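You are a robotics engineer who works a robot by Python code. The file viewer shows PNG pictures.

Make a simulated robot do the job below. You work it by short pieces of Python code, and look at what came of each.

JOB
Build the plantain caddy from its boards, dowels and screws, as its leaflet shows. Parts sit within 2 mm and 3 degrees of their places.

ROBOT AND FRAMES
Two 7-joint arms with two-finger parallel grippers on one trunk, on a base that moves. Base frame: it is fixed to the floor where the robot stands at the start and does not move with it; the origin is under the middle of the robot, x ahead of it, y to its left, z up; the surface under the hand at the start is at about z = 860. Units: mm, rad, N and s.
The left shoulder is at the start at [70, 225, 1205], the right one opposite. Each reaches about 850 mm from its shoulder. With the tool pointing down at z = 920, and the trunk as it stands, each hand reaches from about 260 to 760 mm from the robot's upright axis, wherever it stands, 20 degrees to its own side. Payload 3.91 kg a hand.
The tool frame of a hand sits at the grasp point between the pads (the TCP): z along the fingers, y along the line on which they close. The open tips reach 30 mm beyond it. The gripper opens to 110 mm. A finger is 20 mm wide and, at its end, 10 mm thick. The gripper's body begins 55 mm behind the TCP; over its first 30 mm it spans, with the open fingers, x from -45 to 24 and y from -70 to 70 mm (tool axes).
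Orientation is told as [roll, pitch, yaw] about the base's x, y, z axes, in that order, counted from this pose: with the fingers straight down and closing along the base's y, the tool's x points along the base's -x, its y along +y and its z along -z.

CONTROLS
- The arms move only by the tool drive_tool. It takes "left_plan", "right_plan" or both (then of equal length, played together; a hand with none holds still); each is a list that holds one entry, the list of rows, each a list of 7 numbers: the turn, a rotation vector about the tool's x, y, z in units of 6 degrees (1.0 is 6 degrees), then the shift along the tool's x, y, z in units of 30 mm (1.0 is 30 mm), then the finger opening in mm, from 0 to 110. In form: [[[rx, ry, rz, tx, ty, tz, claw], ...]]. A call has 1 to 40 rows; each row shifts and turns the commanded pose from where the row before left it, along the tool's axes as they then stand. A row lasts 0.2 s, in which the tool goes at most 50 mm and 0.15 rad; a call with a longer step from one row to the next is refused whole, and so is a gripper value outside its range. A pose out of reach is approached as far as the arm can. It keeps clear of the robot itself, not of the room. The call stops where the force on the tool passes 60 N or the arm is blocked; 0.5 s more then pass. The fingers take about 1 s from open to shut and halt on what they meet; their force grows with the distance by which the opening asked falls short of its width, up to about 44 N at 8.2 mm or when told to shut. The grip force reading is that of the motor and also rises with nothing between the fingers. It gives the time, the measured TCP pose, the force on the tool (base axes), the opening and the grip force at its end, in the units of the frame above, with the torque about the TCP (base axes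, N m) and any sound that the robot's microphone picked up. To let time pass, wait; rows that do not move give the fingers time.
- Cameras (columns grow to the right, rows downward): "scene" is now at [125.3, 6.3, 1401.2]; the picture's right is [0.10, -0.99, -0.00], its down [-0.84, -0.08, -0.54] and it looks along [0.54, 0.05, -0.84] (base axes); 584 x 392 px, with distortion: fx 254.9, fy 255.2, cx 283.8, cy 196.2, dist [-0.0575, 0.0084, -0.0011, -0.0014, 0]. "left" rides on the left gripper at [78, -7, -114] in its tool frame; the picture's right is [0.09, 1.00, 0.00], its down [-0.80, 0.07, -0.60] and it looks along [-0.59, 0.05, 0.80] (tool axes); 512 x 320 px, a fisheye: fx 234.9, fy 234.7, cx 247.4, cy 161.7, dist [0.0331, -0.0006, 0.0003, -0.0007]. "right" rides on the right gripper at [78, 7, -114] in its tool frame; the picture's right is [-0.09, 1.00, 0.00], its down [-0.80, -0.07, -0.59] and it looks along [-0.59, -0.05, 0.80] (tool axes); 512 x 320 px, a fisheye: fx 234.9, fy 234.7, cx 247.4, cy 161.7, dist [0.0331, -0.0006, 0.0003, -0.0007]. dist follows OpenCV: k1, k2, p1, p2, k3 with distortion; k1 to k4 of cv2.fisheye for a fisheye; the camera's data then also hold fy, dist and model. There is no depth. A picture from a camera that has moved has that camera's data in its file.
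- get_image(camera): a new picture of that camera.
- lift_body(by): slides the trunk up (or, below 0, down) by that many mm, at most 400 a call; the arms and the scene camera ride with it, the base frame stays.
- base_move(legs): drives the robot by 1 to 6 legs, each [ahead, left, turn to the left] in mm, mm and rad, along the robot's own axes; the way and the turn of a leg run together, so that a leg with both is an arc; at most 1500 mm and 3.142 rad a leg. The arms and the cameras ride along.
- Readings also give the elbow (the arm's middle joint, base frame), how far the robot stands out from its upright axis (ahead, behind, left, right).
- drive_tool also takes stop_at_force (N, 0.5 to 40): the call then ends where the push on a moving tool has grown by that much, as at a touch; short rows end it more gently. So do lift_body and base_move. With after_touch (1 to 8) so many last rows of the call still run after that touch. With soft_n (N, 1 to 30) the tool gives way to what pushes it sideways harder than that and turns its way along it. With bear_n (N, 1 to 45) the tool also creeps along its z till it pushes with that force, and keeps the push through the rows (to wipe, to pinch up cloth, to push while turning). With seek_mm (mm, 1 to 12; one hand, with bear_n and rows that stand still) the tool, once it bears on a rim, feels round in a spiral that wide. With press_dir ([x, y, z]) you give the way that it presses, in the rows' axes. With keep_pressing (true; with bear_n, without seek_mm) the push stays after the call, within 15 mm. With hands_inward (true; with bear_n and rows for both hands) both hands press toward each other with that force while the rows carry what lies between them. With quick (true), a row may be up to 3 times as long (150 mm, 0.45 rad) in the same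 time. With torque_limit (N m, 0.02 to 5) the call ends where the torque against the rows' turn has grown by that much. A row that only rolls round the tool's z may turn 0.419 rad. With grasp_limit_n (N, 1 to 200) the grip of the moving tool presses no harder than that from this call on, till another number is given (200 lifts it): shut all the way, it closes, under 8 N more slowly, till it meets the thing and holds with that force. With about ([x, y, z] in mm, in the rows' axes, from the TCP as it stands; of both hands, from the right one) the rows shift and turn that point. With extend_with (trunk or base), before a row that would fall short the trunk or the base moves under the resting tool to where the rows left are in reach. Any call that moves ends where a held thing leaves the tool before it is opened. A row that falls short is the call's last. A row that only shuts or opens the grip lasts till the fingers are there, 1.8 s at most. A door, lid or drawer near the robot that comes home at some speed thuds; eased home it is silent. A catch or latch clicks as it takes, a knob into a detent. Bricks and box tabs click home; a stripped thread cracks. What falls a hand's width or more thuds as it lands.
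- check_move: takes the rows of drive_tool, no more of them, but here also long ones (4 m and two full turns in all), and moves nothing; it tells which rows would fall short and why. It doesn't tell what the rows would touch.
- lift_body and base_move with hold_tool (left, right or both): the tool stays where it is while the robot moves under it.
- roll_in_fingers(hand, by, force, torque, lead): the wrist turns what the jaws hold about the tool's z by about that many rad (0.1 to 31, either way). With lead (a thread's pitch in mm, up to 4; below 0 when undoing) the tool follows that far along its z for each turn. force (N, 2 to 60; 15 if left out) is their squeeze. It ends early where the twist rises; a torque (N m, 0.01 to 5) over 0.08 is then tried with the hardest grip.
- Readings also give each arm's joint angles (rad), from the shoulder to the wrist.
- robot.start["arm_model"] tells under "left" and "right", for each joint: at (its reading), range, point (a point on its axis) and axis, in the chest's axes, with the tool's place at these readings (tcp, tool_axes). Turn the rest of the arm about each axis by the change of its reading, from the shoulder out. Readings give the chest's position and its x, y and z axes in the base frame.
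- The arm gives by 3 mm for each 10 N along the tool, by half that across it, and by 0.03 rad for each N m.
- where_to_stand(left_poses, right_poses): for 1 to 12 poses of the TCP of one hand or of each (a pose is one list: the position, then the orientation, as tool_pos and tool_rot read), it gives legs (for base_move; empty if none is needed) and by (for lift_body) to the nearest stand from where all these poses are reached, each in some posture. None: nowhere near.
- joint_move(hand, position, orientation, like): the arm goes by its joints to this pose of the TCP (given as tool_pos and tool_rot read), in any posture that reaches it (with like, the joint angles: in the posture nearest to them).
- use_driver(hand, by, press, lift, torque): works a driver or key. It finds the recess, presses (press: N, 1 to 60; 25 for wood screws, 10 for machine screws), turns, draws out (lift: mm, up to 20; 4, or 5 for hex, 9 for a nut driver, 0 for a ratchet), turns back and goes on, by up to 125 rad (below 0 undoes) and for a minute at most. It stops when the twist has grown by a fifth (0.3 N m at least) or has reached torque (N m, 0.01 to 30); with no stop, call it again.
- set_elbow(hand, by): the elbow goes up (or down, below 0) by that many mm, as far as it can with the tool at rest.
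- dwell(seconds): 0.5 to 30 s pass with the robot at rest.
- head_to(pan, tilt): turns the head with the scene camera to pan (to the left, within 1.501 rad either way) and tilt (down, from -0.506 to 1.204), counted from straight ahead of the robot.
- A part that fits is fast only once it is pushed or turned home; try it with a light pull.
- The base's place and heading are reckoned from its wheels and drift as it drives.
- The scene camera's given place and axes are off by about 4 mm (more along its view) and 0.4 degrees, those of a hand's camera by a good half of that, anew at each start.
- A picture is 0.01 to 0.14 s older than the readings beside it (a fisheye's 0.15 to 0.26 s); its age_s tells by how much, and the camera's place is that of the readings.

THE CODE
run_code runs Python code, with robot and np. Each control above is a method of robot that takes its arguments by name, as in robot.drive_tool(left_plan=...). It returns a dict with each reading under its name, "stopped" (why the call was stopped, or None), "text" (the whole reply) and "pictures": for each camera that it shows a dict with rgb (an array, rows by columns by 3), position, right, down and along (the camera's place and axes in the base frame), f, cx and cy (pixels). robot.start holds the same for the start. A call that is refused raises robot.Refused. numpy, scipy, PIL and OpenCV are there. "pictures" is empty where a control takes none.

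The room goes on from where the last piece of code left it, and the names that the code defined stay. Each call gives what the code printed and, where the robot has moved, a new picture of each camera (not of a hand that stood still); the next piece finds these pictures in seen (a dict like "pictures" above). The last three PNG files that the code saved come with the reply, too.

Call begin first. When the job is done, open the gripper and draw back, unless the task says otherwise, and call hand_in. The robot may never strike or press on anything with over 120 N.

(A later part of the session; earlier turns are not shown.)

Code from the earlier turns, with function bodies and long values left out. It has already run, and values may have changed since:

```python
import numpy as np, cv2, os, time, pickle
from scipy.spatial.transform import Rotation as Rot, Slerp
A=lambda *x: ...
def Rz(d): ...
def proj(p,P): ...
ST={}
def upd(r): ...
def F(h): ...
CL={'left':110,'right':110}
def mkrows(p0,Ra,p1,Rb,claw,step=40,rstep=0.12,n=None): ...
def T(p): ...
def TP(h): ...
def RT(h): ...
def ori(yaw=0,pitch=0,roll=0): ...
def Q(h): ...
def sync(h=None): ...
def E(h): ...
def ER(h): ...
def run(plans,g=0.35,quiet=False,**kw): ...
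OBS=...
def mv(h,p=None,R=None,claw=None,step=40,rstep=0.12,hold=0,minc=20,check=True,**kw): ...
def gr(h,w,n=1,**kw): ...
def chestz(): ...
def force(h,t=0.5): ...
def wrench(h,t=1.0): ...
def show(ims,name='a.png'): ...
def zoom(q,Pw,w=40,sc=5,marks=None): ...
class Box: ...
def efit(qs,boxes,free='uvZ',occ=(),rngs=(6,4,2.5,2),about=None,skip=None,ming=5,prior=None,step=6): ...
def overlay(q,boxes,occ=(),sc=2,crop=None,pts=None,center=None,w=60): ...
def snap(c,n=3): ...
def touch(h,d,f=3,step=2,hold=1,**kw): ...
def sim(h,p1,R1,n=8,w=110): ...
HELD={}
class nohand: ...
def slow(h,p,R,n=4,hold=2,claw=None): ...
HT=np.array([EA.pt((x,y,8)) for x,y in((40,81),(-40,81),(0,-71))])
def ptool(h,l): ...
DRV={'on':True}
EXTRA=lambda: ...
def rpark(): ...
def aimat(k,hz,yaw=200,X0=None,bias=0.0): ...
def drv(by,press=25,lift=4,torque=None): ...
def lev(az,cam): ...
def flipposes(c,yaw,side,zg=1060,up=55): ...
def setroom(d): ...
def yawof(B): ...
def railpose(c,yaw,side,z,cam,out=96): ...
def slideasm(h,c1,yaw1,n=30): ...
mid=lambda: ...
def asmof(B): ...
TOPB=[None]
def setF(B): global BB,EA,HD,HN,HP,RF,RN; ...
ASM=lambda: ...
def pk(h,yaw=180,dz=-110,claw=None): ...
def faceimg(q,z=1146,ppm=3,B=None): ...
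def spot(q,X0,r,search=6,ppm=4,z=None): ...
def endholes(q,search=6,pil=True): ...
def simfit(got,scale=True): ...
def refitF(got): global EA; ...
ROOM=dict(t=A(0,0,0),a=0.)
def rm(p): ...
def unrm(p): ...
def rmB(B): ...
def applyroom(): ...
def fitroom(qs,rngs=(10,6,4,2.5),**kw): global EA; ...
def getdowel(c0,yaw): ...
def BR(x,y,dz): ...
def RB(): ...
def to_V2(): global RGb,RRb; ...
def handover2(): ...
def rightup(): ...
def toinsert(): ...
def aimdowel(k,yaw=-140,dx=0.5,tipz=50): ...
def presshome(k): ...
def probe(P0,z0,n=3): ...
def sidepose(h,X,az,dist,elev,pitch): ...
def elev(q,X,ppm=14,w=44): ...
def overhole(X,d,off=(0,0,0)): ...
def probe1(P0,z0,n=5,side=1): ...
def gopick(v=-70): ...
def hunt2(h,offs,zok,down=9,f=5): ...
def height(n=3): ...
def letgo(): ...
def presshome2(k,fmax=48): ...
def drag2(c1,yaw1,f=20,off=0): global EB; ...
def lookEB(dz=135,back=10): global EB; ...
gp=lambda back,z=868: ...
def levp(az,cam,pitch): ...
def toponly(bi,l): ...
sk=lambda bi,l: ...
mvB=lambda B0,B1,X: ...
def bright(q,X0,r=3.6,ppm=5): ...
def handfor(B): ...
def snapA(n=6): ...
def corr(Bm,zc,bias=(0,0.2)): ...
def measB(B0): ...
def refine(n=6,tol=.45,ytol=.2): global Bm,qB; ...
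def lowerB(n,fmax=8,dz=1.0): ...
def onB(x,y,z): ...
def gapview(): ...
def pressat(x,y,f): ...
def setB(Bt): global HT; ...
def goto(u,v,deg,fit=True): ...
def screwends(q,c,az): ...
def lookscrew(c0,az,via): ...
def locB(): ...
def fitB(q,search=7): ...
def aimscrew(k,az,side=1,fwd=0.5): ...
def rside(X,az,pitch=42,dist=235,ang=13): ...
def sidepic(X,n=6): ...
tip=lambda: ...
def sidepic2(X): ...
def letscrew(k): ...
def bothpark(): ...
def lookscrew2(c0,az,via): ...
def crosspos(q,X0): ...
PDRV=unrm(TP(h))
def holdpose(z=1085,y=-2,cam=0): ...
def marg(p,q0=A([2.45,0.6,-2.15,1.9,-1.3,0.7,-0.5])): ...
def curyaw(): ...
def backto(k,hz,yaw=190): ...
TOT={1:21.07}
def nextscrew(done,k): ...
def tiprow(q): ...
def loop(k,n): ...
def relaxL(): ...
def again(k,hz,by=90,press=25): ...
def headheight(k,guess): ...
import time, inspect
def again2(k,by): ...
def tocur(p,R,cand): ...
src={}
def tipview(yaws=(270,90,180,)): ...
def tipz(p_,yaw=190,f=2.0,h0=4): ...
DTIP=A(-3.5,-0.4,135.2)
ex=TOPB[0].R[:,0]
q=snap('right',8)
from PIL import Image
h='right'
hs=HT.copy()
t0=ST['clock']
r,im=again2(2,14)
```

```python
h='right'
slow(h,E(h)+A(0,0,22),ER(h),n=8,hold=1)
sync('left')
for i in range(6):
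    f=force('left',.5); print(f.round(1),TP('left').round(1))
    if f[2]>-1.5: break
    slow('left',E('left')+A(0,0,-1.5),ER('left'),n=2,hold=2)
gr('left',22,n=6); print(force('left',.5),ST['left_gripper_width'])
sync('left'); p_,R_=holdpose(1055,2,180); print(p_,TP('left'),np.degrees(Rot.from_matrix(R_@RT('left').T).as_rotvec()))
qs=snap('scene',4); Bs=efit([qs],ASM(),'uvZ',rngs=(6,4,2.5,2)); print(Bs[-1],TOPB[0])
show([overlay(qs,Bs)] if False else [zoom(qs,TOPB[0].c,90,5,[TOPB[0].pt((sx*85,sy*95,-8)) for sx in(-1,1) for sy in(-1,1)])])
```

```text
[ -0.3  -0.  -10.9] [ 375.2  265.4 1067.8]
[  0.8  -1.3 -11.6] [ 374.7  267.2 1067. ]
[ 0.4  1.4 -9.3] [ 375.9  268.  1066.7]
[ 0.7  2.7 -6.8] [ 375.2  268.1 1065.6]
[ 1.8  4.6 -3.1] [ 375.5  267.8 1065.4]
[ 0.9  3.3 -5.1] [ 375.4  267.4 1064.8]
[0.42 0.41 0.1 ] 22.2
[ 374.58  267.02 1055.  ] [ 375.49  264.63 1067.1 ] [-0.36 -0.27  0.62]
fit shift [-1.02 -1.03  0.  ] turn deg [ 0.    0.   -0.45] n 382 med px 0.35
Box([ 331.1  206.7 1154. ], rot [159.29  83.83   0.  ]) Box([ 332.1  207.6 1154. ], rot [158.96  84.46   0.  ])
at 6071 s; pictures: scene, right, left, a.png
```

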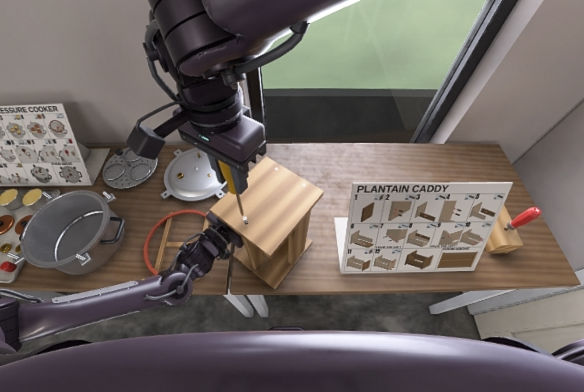

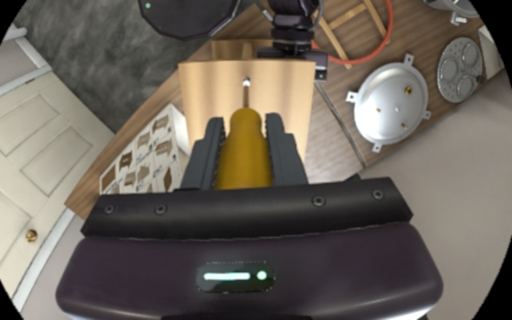

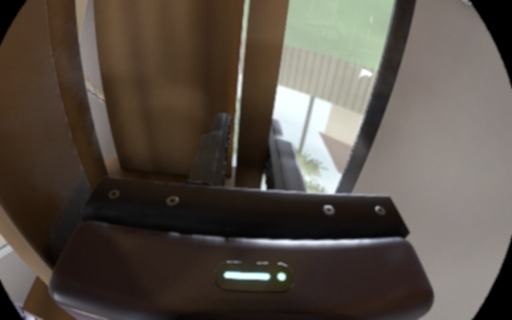

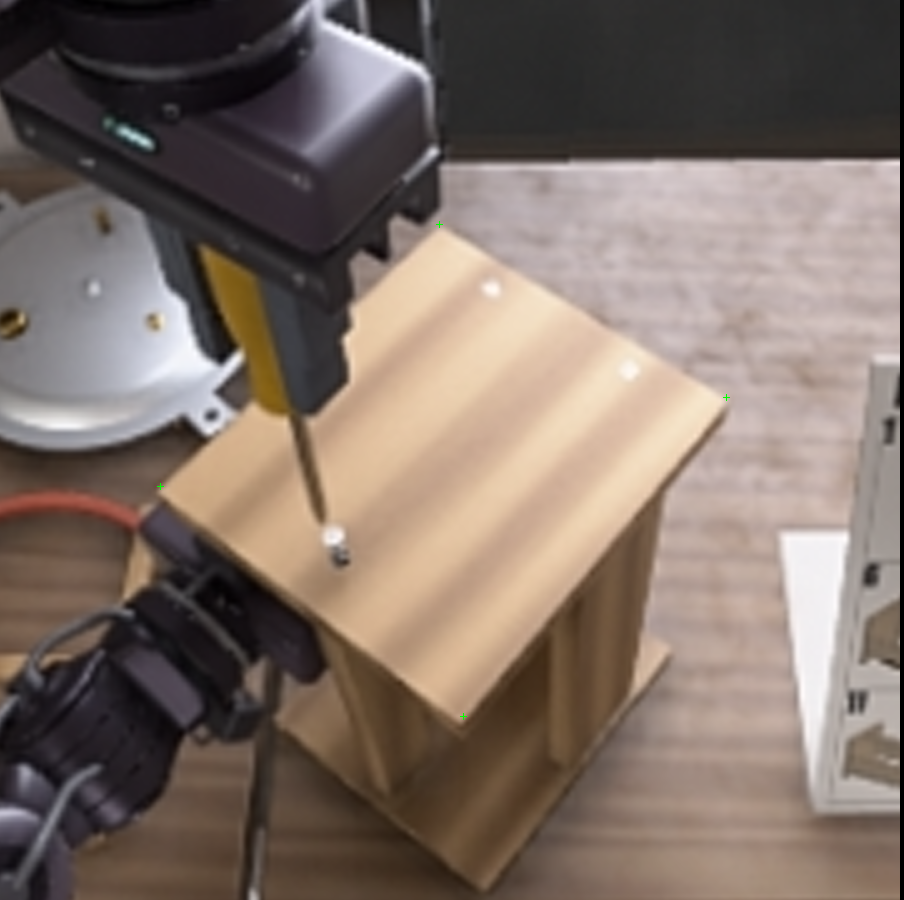

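```python
sync('left'); slow('left',A(375.3,264.8,1055),ER('left'),n=6,hold=2)
gr('left',17,n=6); print(force('left',.5),ST['left_gripper_width'],ST['left_grasp_force'])
TOT[2]=1.5; t0=ST['clock']
r,im=again2(2,14); print(ST['clock']-t0)
if im is not None: show([im])
```

```text
[2.14 4.5  0.4 ] 17.5 2.1
head [ 274.1  247.6 1185.6] [2.2 0.8 0. ] 0.84
  Lz 1050.1 1054.1 chest 1445.4 turned: 13.963 | tip [ 273.7  248.8 1178.5] lean 1.6 w 26.7 | L [ 375.3  266.1 1062.2] [ 1.4  2.6 -0.8] [0.01 0.02 0.09]
  chest 1444.9
{1: 83.69200000000001, 0: 83.838, 2: 15.463}
60.19999999999982
at 6135 s; pictures: scene, right, left, a.png
```

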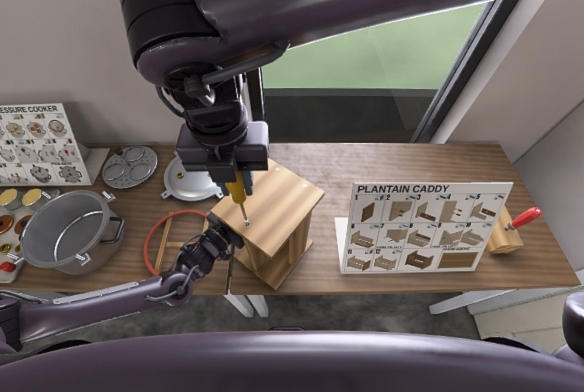

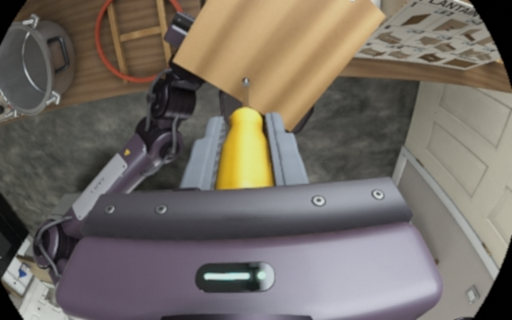

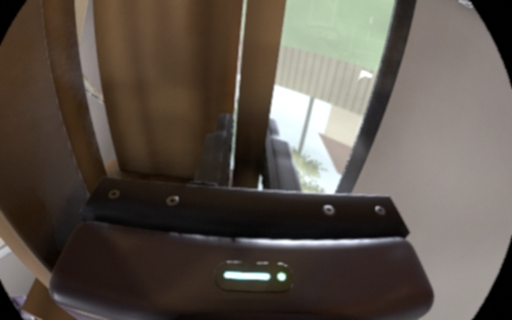

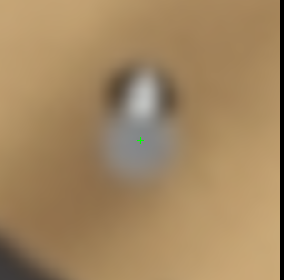

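```python
ims=headheight(2,19); show(ims)
```

```text
(array([ 272.64,  247.84, 1176.68]), [0.66, 0.24, 0.77]) [ 271.93  246.79 1162.  ]
at 6152 s; pictures: scene, right, a.png
```

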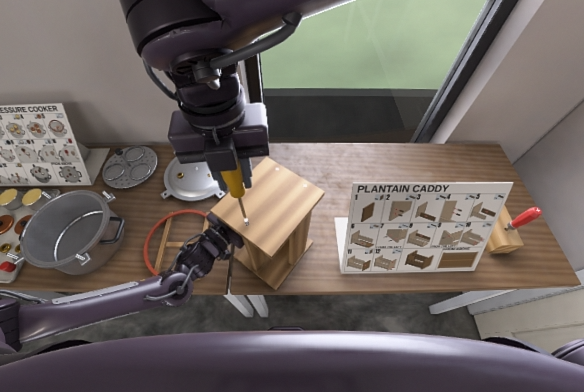

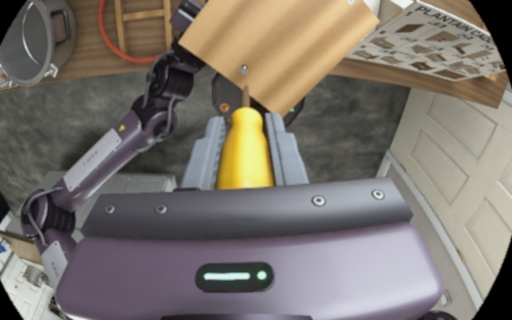

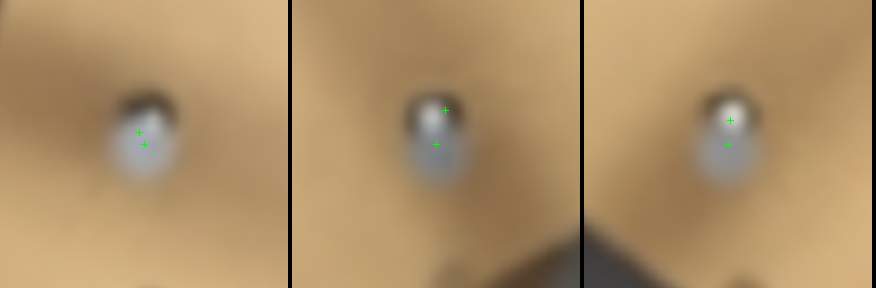

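```python
TOT[2]=23; HT[2][:2]=(272.8,247.8); ims=[]
for i in range(2):
    t0=ST['clock']; r,im=again2(2,14); print(ST['clock']-t0)
    if im is not None: ims.append(im)
    if r is None or r['stopped']: break
if ims: show(ims)
```

```text
head [ 273.1  247.4 1179.4] [ 0.3 -0.4  0. ] 0.87
  Lz 1063.5 1054.5 chest 1445.8 turned: 13.963 | tip [ 272.1  248.5 1176. ] lean 2.2 w 26.7 | L [ 373.8  265.7 1058.2] [ 0.6  2.4 -0.7] [-0.03  0.03  0.05]
  chest 1445.0
{1: 83.69200000000001, 0: 83.838, 2: 36.963}
57.0
head [ 271.8  247.9 1175.4] [-1.   0.1  0. ] 0.85
  Lz 1059.8 1056.8 chest 1445.0 turned: 13.963 | tip [ 273.3  246.7 1171.4] lean 1.7 w 26.7 | L [ 375.6  265.6 1061.3] [ 1.7  2.2 -0.4] [0.05 0.04 0.09]
  chest 1445.0
{1: 83.69200000000001, 0: 83.838, 2: 50.926}
59.20000000000073
at 6268 s; pictures: scene, right, a.png
```

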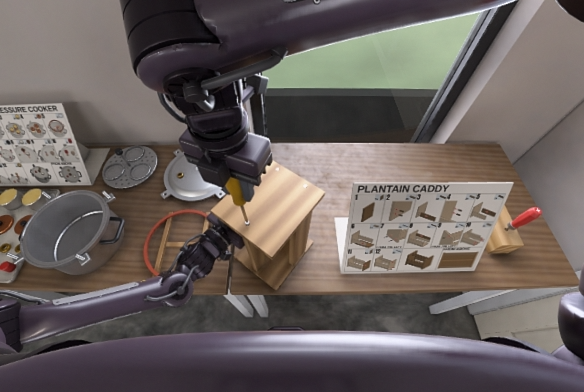

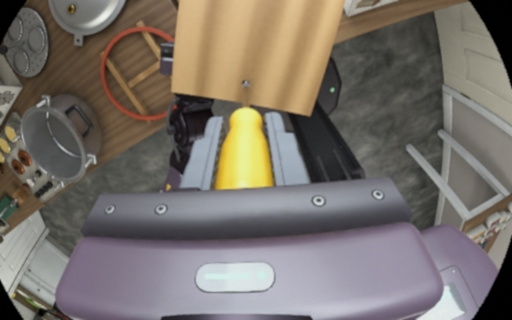

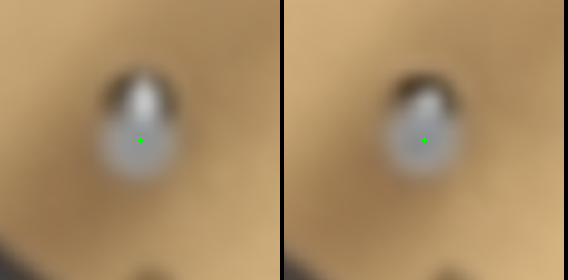

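```python
ims=[]
for by in (12,10):
    t0=ST['clock']; r,im=again2(2,by); print(ST['clock']-t0)
    if im is not None: ims.append(im)
    if r is None or r['stopped']: break
if ims: show(ims)
```

```text
head [ 271.3  246.9 1171.4] [-1.5 -0.9  0. ] 0.83
  Lz 1061.4 1056.2 chest 1443.5 turned: 11.938 | tip [ 270.3  247.7 1168. ] lean 2.4 w 26.7 | L [ 375.3  265.5 1054.6] [1.3 2.4 0. ] [0.   0.   0.07]
  chest 1443.5
{1: 83.69200000000001, 0: 83.838, 2: 62.864000000000004}
53.29999999999927
head [ 272.2  247.5 1168. ] [-0.6 -0.3  0. ] 0.84
  Lz 1054.5 1054.5 chest 1443.6 turned: 9.966 | tip [ 273.1  246.4 1165.8] lean 1.4 w 26.7 | L [ 375.4  265.4 1054.7] [ 1.2 -0.5  0.1] [0.01 0.02 0.02]
  chest 1445.1
{1: 83.69200000000001, 0: 83.838, 2: 72.83}
49.30000000000018
at 6371 s; pictures: scene, right, left, a.png
```

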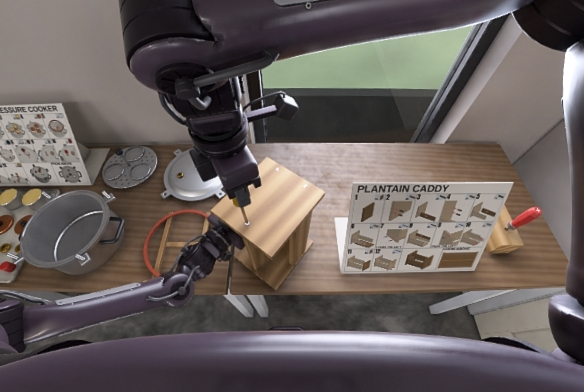

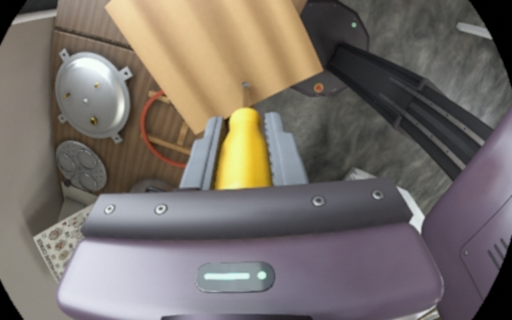

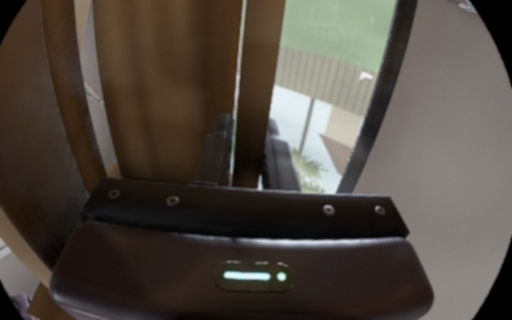

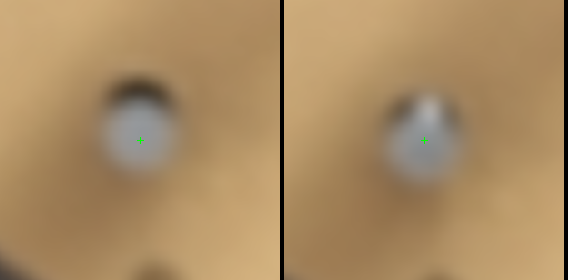

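```python
def twist():
    h='right'; f=T(F(h)); m=T(ST[h+'_moment']); r_=RT(h)@DTIP/1000
    return f,(m-np.cross(r_,f))
def manual(k,hz,n=14,tmax=0.7,fz=20,dy=7,aim=True,y0=200):
    h='right'; im=None
    if aim:
        backto(k,hz); 
        with nohand(): X,im=aimat(k,hz,yaw=y0)
        f0,m0=wrench(h,1.0); MAN['m0']=m0; MAN['f0']=f0
        touch(h,A(0,0,-12),f=3,step=.7); MAN['yaw']=y0; MAN['tp']=ptool(h,DTIP)
    for i in range(n):
        f,m=twist(); tp=MAN['tp']
        tp=tp+A(np.clip(f[0]*.12,-.5,.5)*(abs(f[0])>1),np.clip(f[1]*.12,-.5,.5)*(abs(f[1])>1),-np.clip((fz-f[2])*.2,-1,1.8))
        if i>=2 or not aim: MAN['yaw']-=dy if abs(m[2])<tmax*.6 else dy/3
        MAN['tp']=tp; R_=ori(MAN['yaw']); r=slow(h,tp-R_@DTIP,R_,n=2,hold=3); f,m=twist()
        print('yaw %.0f/%.1f tip'%(MAN['yaw'],curyaw()),(TP(h)+RT(h)@DTIP).round(1),'F',f.round(1),'M',m.round(2),'w',ST['right_gripper_width'],'L',T(F('left')).round(0))
        if abs(m[2])>tmax or r['stopped'] or (TP(h)+RT(h)@DTIP)[2]<1162+hz-7: break
    return im
MAN={}
im=manual(2,3.3,n=20,tmax=.8); show([im])
```

```text
head [ 272.9  247.5 1165.3] [ 0.1 -0.3  0. ] 0.82
yaw 200/-160.0 tip [ 273.6  248.5 1165.1] F [0.3 0.4 0.1] M [0.01 0.   0.  ] w 26.7 L [ 1.  1. -0.]
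yaw 200/-160.0 tip [ 272.7  249.1 1164.7] F [-0.   0.7  1.1] M [-0.01 -0.07  0.01] w 26.7 L [1. 2. 0.]
yaw 193/-167.0 tip [ 273.3  247.8 1162. ] F [ 0.5  0.3 10.8] M [-0.06 -0.06  0.49] w 26.7 L [ 2.  1. -0.]
yaw 191/-169.3 tip [ 273.2  247.9 1161.6] F [ 1.8 -1.1 12.3] M [0.09 0.09 0.45] w 26.7 L [1. 1. 0.]
yaw 184/-176.3 tip [ 273.3  248.  1161.6] F [ 0.2 -0.1 14.8] M [-0.01 -0.06  0.49] w 26.7 L [1. 2. 0.]
yaw 181/-177.8 tip [ 273.9  248.1 1162.9] F [ 0.9 -0.5 16.5] M [0.   0.05 0.43] w 26.7 L [1. 1. 0.]
yaw 174/174.3 tip [ 273.2  248.4 1162.6] F [ 0.8 -2.4 35.9] M [ 0.   -0.04  0.46] w 26.7 L [ 3.  2. -1.]
yaw 167/167.1 tip [ 273.7  249.9 1162.7] F [ 0.4 -2.2 53.4] M [-0.08  0.08  0.45] w 26.8 L [ 3.  3. -0.]
  >> stopped in row 3 (right hand): the force on the tool passed its limit at 62 N (the readings are from after the stop); the commanded pose is now the measured one
yaw 160/162.7 tip [ 272.7  249.5 1162.9] F [-2.   0.9  2.4] M [-0.16 -0.01  0.  ] w 26.8 L [1. 1. 0.]
at 6390 s; hardest force stop 62 N; pictures: scene, right, a.png
```

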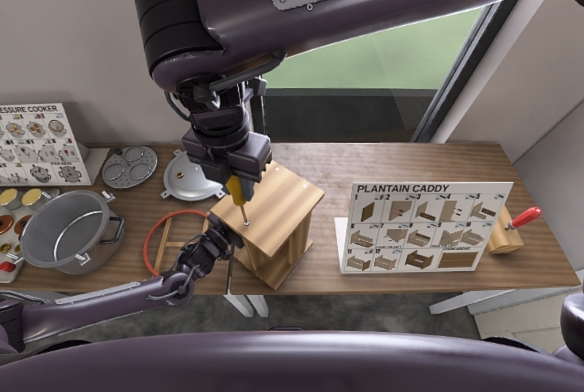

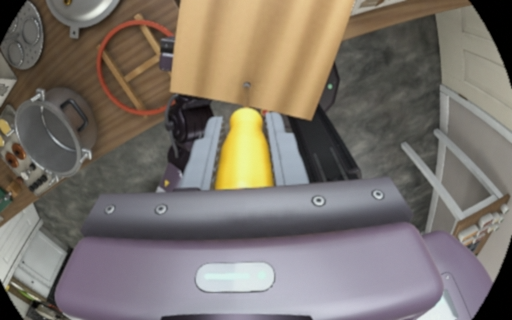

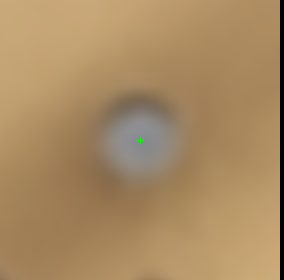

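```python
h='right'; sync(h); slow(h,E(h)+A(0,0,8),ER(h),n=4,hold=1)
TOT[2]=73.5; t0=ST['clock']
r,im=again2(2,18); print(ST['clock']-t0)
if im is not None: show([im])
```

```text
head [ 271.   247.6 1164.9] [-1.8 -0.2  0. ] 0.77
  Lz 1056.8 1056.6 chest 1446.5 turned: 12.758 | stopped: the twist has grown | tip [ 272.2  249.7 1158.9] lean 2.6 w 26.7 | L [ 375.1  267.  1064.2] [-0.1  0.1 -0.5] [0.09 0.05 0.01]
  chest 1446.7
{1: 83.69200000000001, 0: 83.838, 2: 86.258}
56.30000000000018
at 6449 s; pictures: scene, right, left, a.png
```

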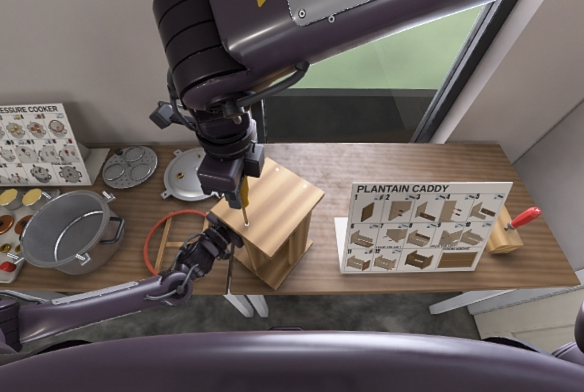

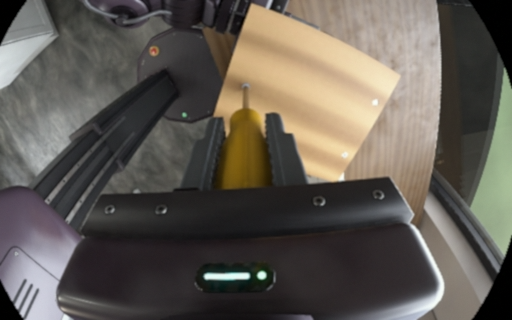

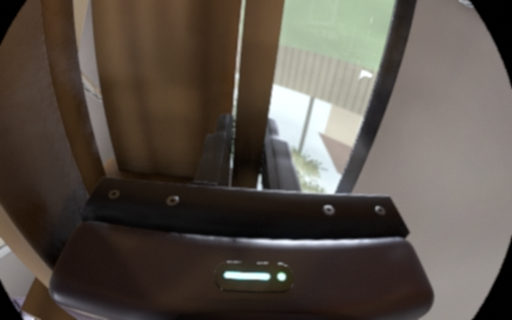

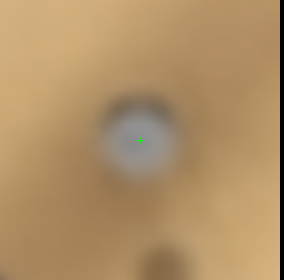

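```python
h='right'; print(force(h,.5)); sync(h); slow(h,E(h)+A(0,0,10),ER(h),n=5,hold=1)
hs=HT.copy(); SC=[]; setB(TOPB[0]); HT[:]=hs
backto(2,12)
with nohand(): mv(h,HT[0]+A(0,0,20)-ori(190)@DTIP,ori(190),hold=2,minc=5)
sync('left'); slow('left',A(*E('left')[:2],1055),ER('left'),n=5,hold=2)
with nohand(): X,im=aimat(0,0.6,yaw=190)
t0=ST['clock']
try:
    r=drv(6,torque=0.8)
except robot.Refused as e:
    print('REFUSED',e); upd(robot.dwell(seconds=0.5)); sync('right')
print(ST['clock']-t0); show([im])
```

```text
[-0.7   0.08 -0.7 ]
head [ 419.5  194.7 1162.6] [-0.5  0.1  0. ] 0.74
stopped: the force on the tool passed its limit at 90 N (the readings are from after the stop); the commanded pose is now the measured one | turned: 0.07 | tip [ 419.2  195.2 1159.6] lean 1.7 w 27.7 | L [ 376.4  267.5 1058.2] [0.3 2.3 0.4] [-0.04 -0.04 -0.09]
21.099999999999454
at 6481 s; hardest force stop 90 N; pictures: scene, right, left, a.png
```

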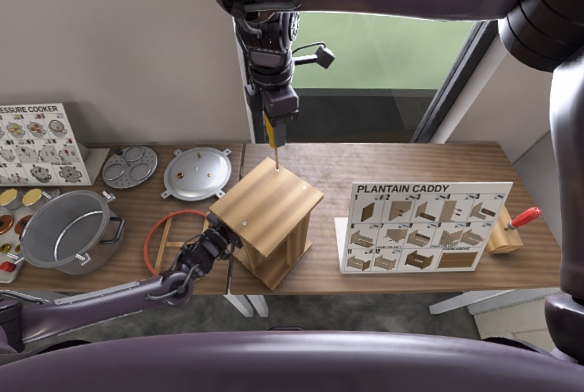

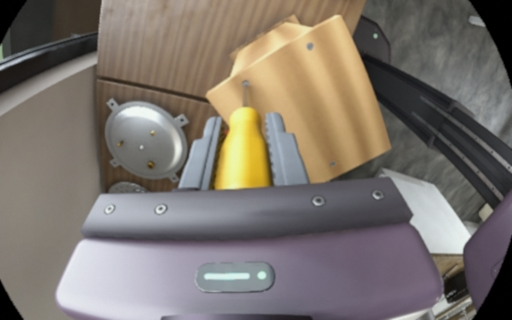

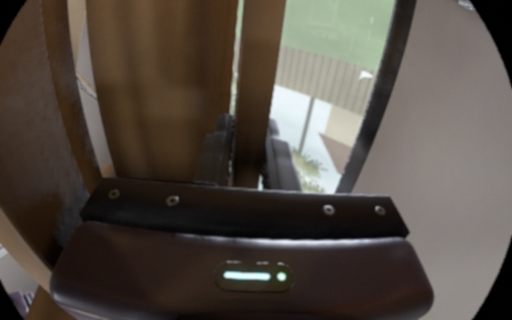

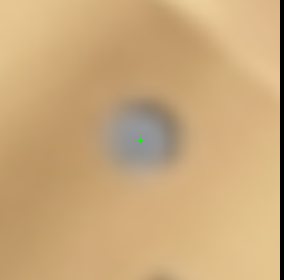

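```python
h='right'; sync(h)
def rd(tag=''):
    upd(robot.dwell(seconds=.5)); f,m=twist(); print(tag,'tip',(TP(h)+RT(h)@DTIP).round(1),'F',f.round(1),'M',m.round(2),'w',ST['right_gripper_width'],'q5 %.2f q7 %.2f'%(Q(h)[4],Q(h)[6]),'chest %.1f'%chestz()); return f,m
f,m=rd('now'); print(Q(h))
for i in range(4):
    if f[2]>9: break
    slow(h,E(h)+A(0,0,-1.0),ER(h),n=2,hold=1); f,m=rd('down')
def turnstep(deg):
    tp=ptool(h,DTIP); R_=ER(h)@Rz(deg); return slow(h,tp-R_@DTIP,R_,n=2,hold=1)
for i in range(10):
    turnstep(1.5); f,m=rd('turn %.1f'%(1.5*(i+1)))
    if m[2]>0.68 or f[2]>32: break
```

```text
now tip [ 419.3  196.1 1160.2] F [-3.2 -0.5 15.8] M [-0.08 -0.04  0.13] w 27.7 q5 -1.42 q7 0.90 chest 1446.0
[ 2.05  0.06 -1.89  1.35 -1.42  0.5   0.9 ]
turn 1.5 tip [ 419.3  195.5 1160.8] F [-1.9 -1.   5. ] M [-0.16  0.06  1.29] w 27.7 q5 -1.37 q7 0.94 chest 1445.3
at 6483 s; pictures: scene
```

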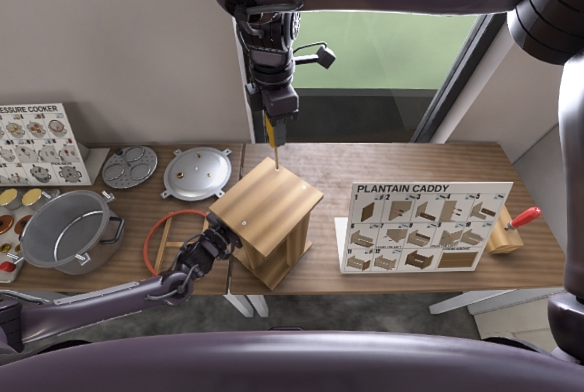

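```python
turnstep(-1.5); f,m=rd('back')
if abs(m[2])>.3: turnstep(-np.clip(m[2]*1.2,-1,1)); f,m=rd('back')
slow(h,E(h)+A(0,0,4),ER(h),n=4,hold=1); f,m=rd('up'); slow(h,E(h)+A(0,0,25),ER(h),n=5,hold=1); sync(h)
ims=[]
for k in (0,1,2):
    backto(k,20,190); R_=ori(190)
    with nohand(): mv(h,HT[k]+A(0,0,22)-R_[:,0]*12-R_@DTIP,R_,hold=4,minc=-5)
    q=snap(h,6); ims.append(zoom(q,HT[k],16,10,[]))
qs=snap('scene',6); ims.append(zoom(qs,TOPB[0].c,70,5,[]))
show(ims)
```

```text
back tip [ 419.   195.6 1160.9] F [-1.5  0.7 -2.1] M [-0.03  0.03  0.01] w 27.4 q5 -1.31 q7 0.94 chest 1445.6
up tip [ 419.7  196.1 1164.5] F [ 1.1  0.4 -0.8] M [-0.05  0.16 -0.03] w 27.4 q5 -1.26 q7 0.97 chest 1445.1
at 6498 s; pictures: scene, right, a.png
```

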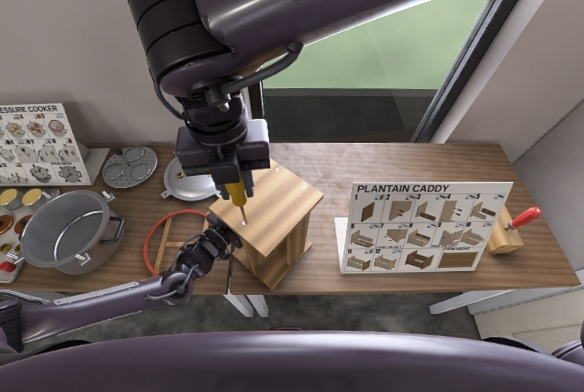

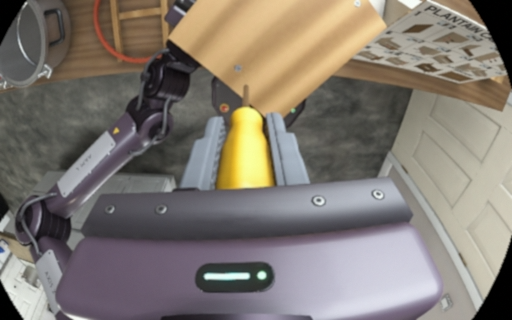

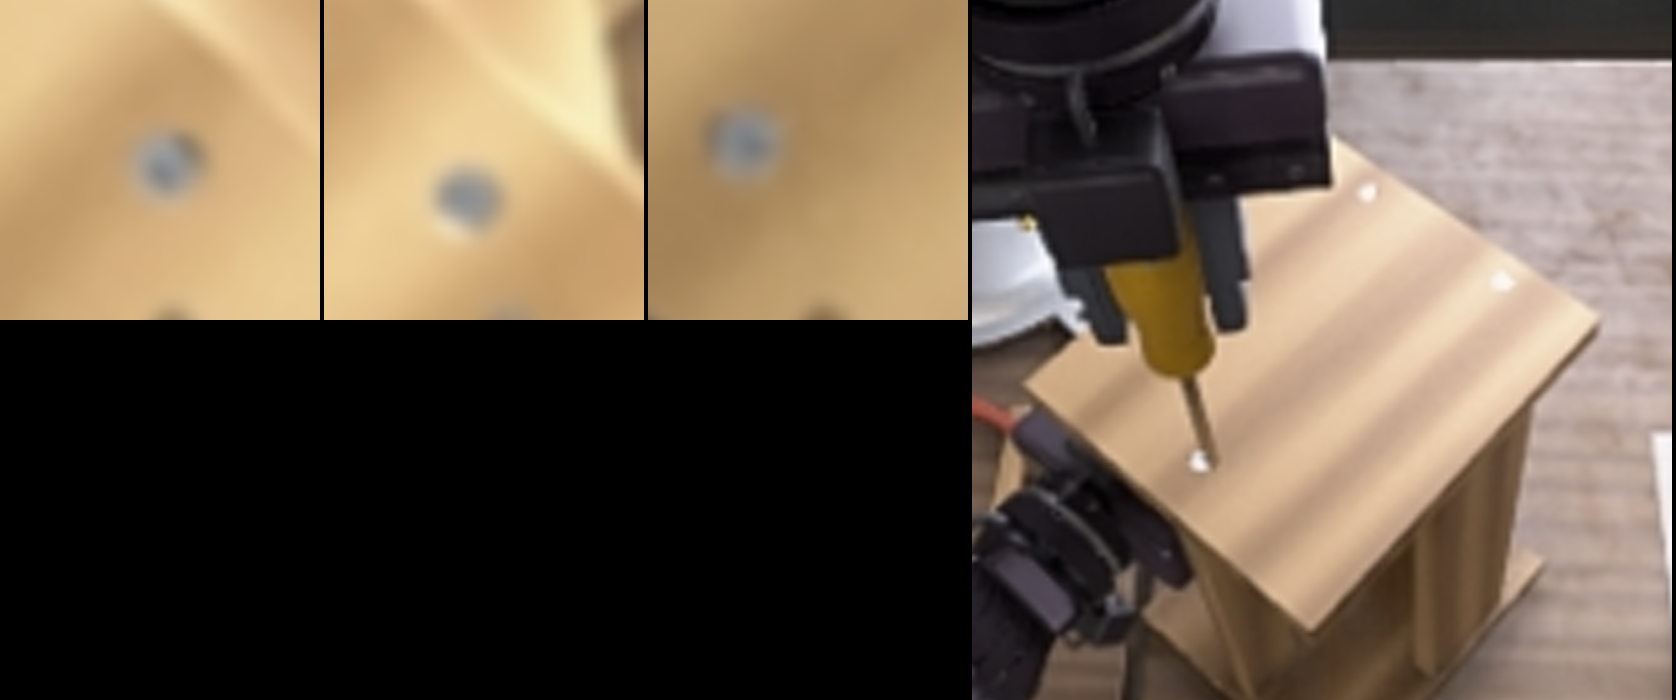

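```python
gr('left',24,n=5); print(force('left',.5))
def tipz2(p_,yaw=190,h0=3.5):
    h='right'; R_=ori(yaw)
    slow(h,p_+A(0,0,h0+5)-R_@DTIP,R_,n=max(3,int(np.linalg.norm(ptool(h,DTIP)-p_)/15)),hold=1)
    slow(h,p_+A(0,0,h0)-R_@DTIP,R_,n=2,hold=2)
    st=touch(h,A(0,0,-h0-6),f=2,step=0.5); zs=[]
    for i in range(8):
        f=force(h,.5)
        if f[2]>1.8: zs.append(((TP(h)+RT(h)@DTIP)[2].round(2),round(float(f[2]),1)))
        if f[2]>4.5 or len(zs)>=2: break
        slow(h,E(h)+A(0,0,-.5),R_,n=1,hold=1)
    xy=(TP(h)+RT(h)@DTIP)[:2].round(1); sync(h)
    slow(h,E(h)+A(0,0,8),R_,n=3,hold=1)
    return xy,[(float(a),b) for a,b in zs]
for xy in ((-65,-75),(65,-75),(65,60),(-65,60),(0,0)):
    print(xy,tipz2(TOPB[0].pt((*xy,-8))))
```

```text
[-0.19  0.46 -0.8 ]
(-65, -75) (array([234.6, 195.5]), [(1161.31, 4.3), (1161.29, 7.2)])
(65, -75) (array([305.7, 304.4]), [(1160.79, 1.9), (1160.79, 2.6)])
(65, 60) (array([418.9, 226.1]), [(1160.89, 4.5), (1159.59, 3.9)])
(-65, 60) (array([344.6, 121.1]), [(1160.85, 2.1), (1160.86, 4.4)])
(0, 0) (array([332.5, 206.2]), [(1161.37, 4.0), (1161.37, 4.3)])
at 6560 s; pictures: scene, right, left
```

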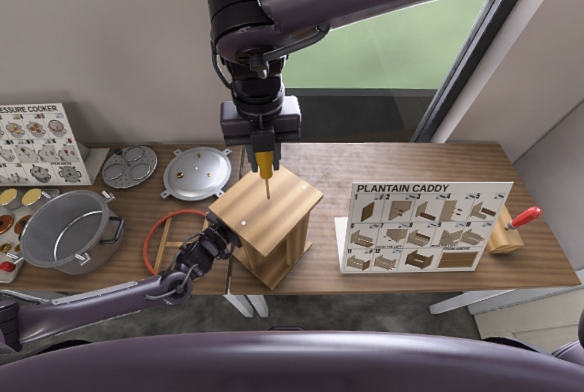

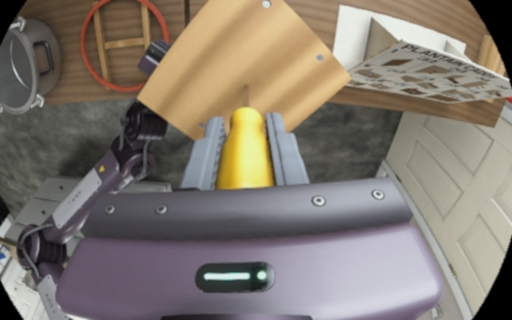

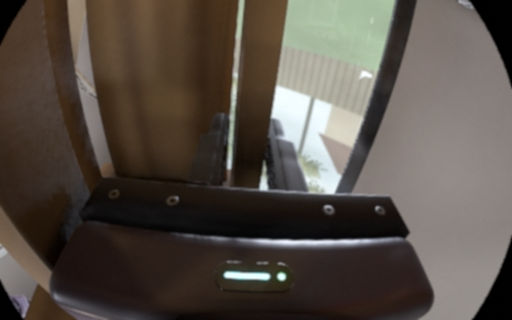

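```python
h='right'; sync(h)
with nohand(): mv(h,E(h)+A(0,0,40),ori(190),minc=10)
gr('left',40,n=4); sync('left')
zl=ER('left')[:,2]
slow('left',E('left')-zl*150,ER('left'),n=12,hold=1)
print(force('left',.5),TP('left'))
qs=snap('scene',4); Bs=efit([qs],ASM(),'uvZ',rngs=(6,4,2.5,2)); print(Bs[-1],TOPB[0]); setB(Bs[-1]); print(HT)
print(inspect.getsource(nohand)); print(OBS.keys())
```

```text
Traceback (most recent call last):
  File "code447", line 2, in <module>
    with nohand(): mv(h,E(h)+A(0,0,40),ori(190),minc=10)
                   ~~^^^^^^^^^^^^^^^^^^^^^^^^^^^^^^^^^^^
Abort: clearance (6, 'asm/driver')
at 6560 s; pictures: scene
```

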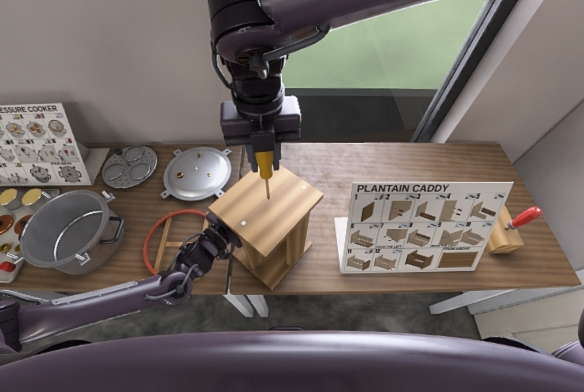

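```python
h='right'
with nohand(): mv(h,E(h)+A(0,0,40),ori(190),minc=0)
gr('left',36,n=4); sync('left')
zl=ER('left')[:,2]; ex=TOPB[0].R[:,0]
slow('left',E('left')+ex*4,ER('left'),n=2,hold=1)
print(sim('left',E('left')-zl*150,ER('left'),w=36))
r=run({'left':mkrows(E('left'),ER('left'),E('left')-zl*70,ER('left'),36,n=14)},stop_at_force=5); print(r['stopped'])
if not r['stopped']:
    slow('left',E('left')+ex*30,ER('left'),n=4,hold=0); slow('left',E('left')-zl*40+ex*30,ER('left'),n=4,hold=1)
print(force('left',.5),TP('left'))
qs=snap('scene',4); Bs=efit([qs],ASM(),'uvZ',rngs=(6,4,2.5,2)); print(Bs[-1],TOPB[0]); setB(Bs[-1]); print(HT)
print(OBS.keys())
```

```text
(0, 'asm/fing')
None
[-0.77  0.62  0.5 ] [ 322.18  383.69 1061.2 ]
fit shift [-3.62  0.27  0.  ] turn deg [ 0.    0.   -3.54] n 446 med px 0.31
Box([ 328.8  208.4 1154. ], rot [161.49  79.5    0.  ]) Box([ 332.1  207.6 1154. ], rot [158.96  84.46   0.  ])
[[ 417.37  190.69 1162.  ]
 [ 368.58  127.29 1162.  ]
 [ 272.51  251.69 1162.  ]]
dict_keys(['leaf', 'wall', 'nb', 'drv', 'asm'])
at 6570 s; pictures: scene, right, left
```

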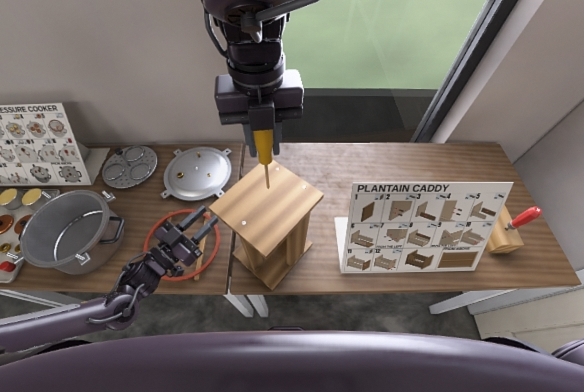

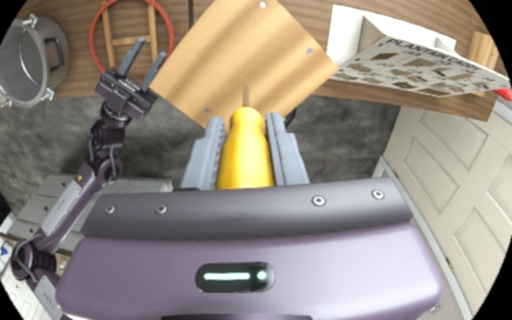

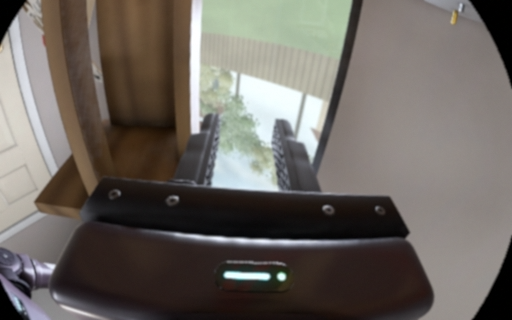

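```python
rpark()
h='left'
def campose(c,az,pitch,cam=180,h='left'):
    R_=levp(az,cam,pitch); return A(c)-R_@A(78,-7 if h=='left' else 7,-114),R_
c_=TOPB[0].pt((150,25,-8))+A(0,0,5)
p_,R_=campose(c_,-68,15); print(p_,R_[:,2])
mv(h,E(h)+A(-20,40,0),minc=5)
mv(h,A(E(h)[0],E(h)[1],1260),minc=15)
mv(h,p_+A(0,0,50),R_); mv(h,p_,R_,hold=4,minc=12)
q=snap(h,10)
show([zoom(q,HT[k],20,10,[]) for k in (0,1,2)])
```

```text
[ 495.37  193.83 1212.84] [ 0.36 -0.9  -0.26]
at 6580 s; pictures: scene, right, left, a.png
```

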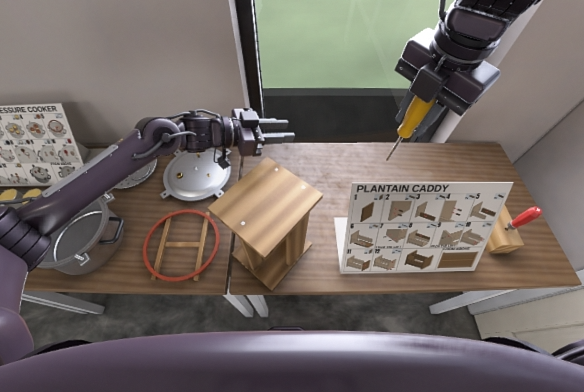

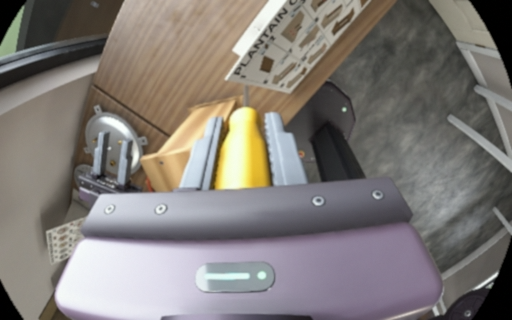

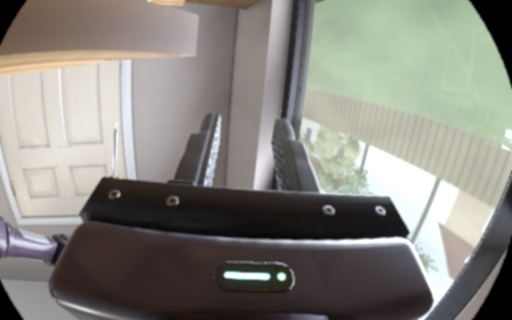

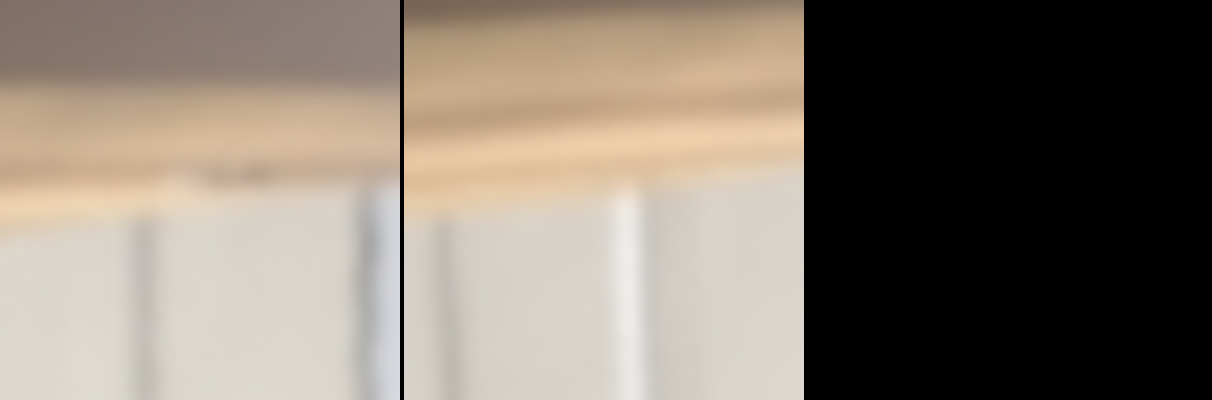

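```python
def bigcrop(q,box,s=7,rot=True):
    im=Image.fromarray(np.clip(q['rgb'],0,255).astype('uint8')).crop(box).resize(((box[2]-box[0])*s,(box[3]-box[1])*s),Image.BICUBIC)
    return np.array(im.rotate(180) if rot else im)
ims=[]
for dz,loc in ((4,(122,45)),(18,(122,45))):
    c_=TOPB[0].pt((*loc,-8))+A(0,0,dz); p_,R_=campose(c_,-85,15)
    mv(h,p_,R_,hold=4,minc=6); q=snap(h,12); u=proj(q,HT[0])[0]; print(u,[proj(q,HT[k])[0] for k in (1,2)])
    u=u.astype(int); ims.append(bigcrop(q,(u[0]-130,u[1]-22,u[0]+40,u[1]+28),9))
Image.fromarray(np.vstack(ims)).save('a.png')
```

```text
Traceback (most recent call last):
  File "code450", line 7, in <module>
    mv(h,p_,R_,hold=4,minc=6); q=snap(h,12); u=proj(q,HT[0])[0]; print(u,[proj(q,HT[k])[0] for k in (1,2)])
    ~~^^^^^^^^^^^^^^^^^^^^^^^
Abort: clearance (4, 'asm/cam')
at 6580 s; pictures: scene
```

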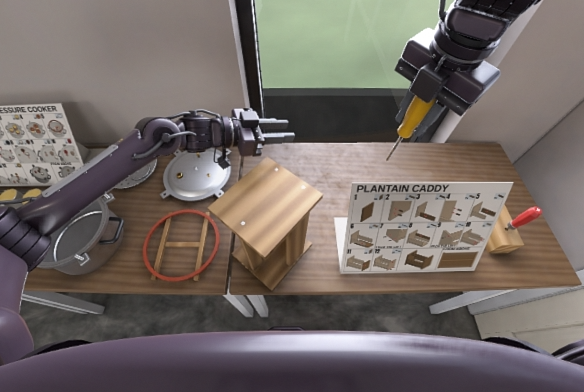

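```python
ims=[]
for dz,loc in ((3,(134,50)),(20,(134,50))):
    c_=TOPB[0].pt((*loc,-8))+A(0,0,dz); p_,R_=campose(c_,-85,15)
    mv(h,p_,R_,hold=4,minc=10); q=snap(h,12); u=proj(q,HT[0])[0]; print(u,[proj(q,HT[k])[0] for k in (1,2)])
    u=u.astype(int); ims.append(bigcrop(q,(u[0]-130,u[1]-22,u[0]+40,u[1]+28),9))
Image.fromarray(np.vstack(ims)).save('a.png')
```

```text
[138.82  58.45] [array([103.27,  65.02]), array([-131.41,  112.54])]
[139.95  18.11] [array([103.05,  41.46]), array([-134.83,   79.92])]
at 6582 s; pictures: scene, left, a.png
```

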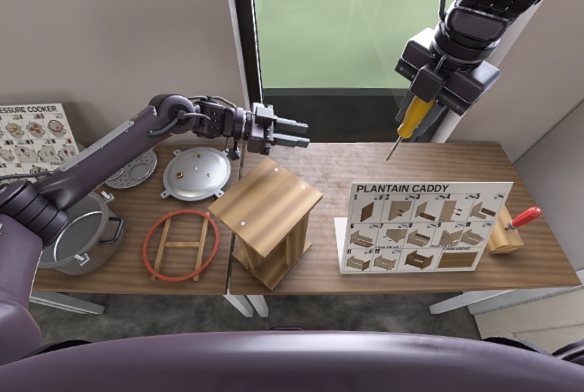

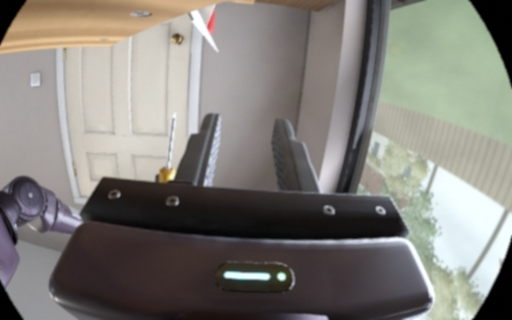

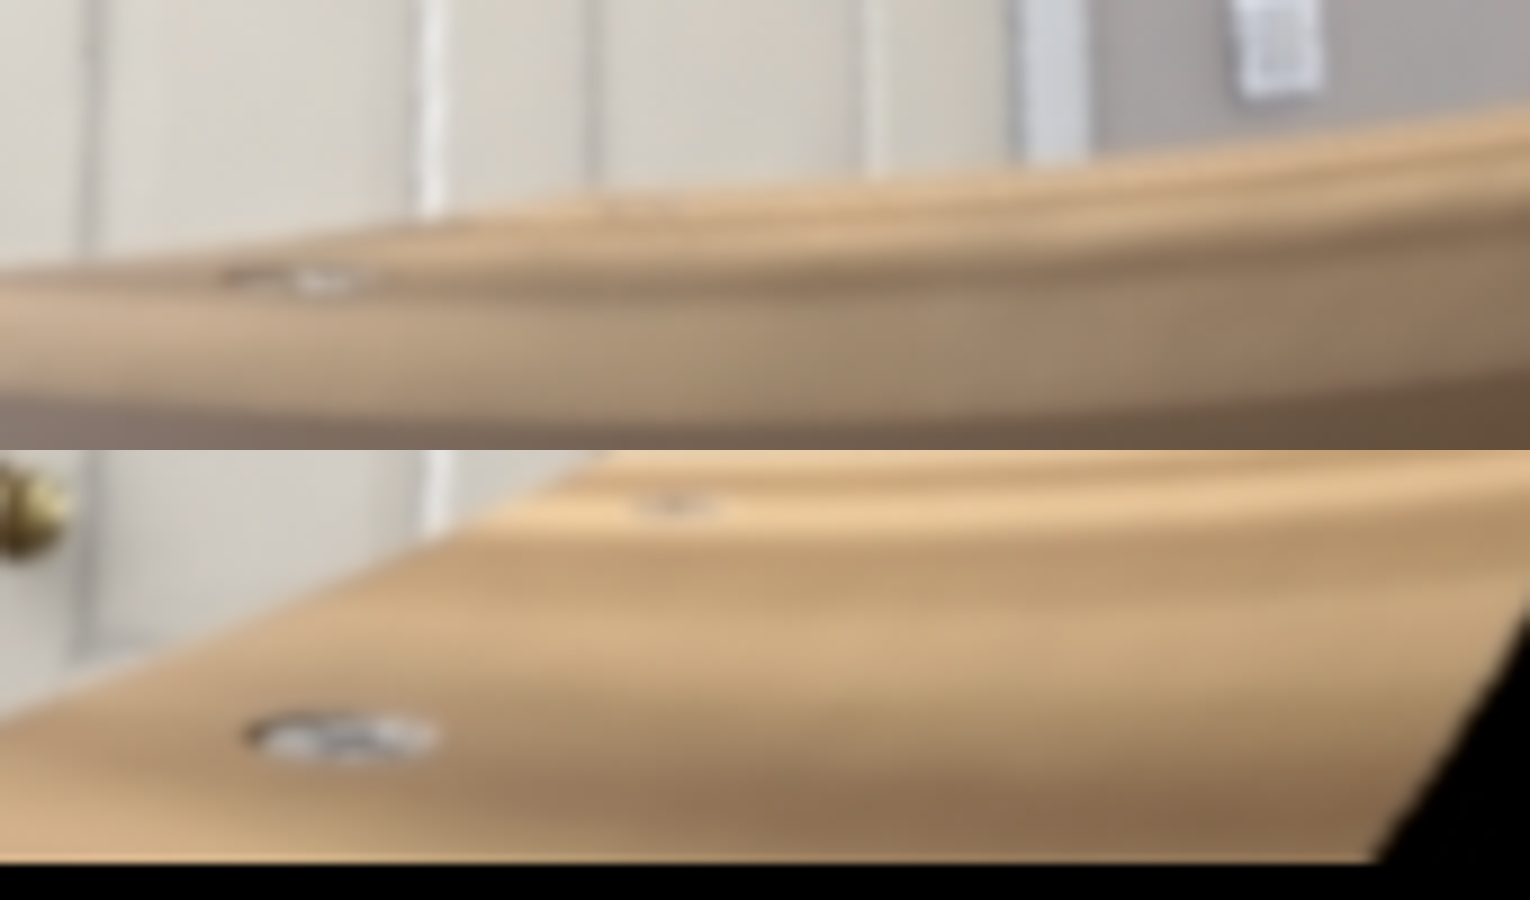

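```python
h='left'
mv(h,E(h)+A(0,20,110),minc=10)
mv(h,BR(420,300,-110),RB()@lev(-30,180))
print(TP('left'),TP('right'),Q('left'),Q('right'))
EAN=Box(A(*unrm(TOPB[0].c)[:2],868),Rz(-ROOM['a'])@TOPB[0].R,TOPB[0].h*2); print(EAN)
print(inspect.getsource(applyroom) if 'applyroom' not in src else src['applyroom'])
print(src.get('base_to'))
```

```text
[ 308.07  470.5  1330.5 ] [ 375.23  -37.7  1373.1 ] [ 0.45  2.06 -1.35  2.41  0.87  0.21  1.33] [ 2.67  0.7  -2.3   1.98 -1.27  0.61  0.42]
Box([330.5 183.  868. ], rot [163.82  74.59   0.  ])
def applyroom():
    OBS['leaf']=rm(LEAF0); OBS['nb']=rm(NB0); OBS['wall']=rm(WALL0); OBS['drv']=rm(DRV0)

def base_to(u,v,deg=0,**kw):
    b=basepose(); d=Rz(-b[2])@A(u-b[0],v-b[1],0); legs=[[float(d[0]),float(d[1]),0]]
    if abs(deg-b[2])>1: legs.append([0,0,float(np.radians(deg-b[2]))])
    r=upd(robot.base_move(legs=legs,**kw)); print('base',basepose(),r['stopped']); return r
at 6586 s; pictures: scene, left
```

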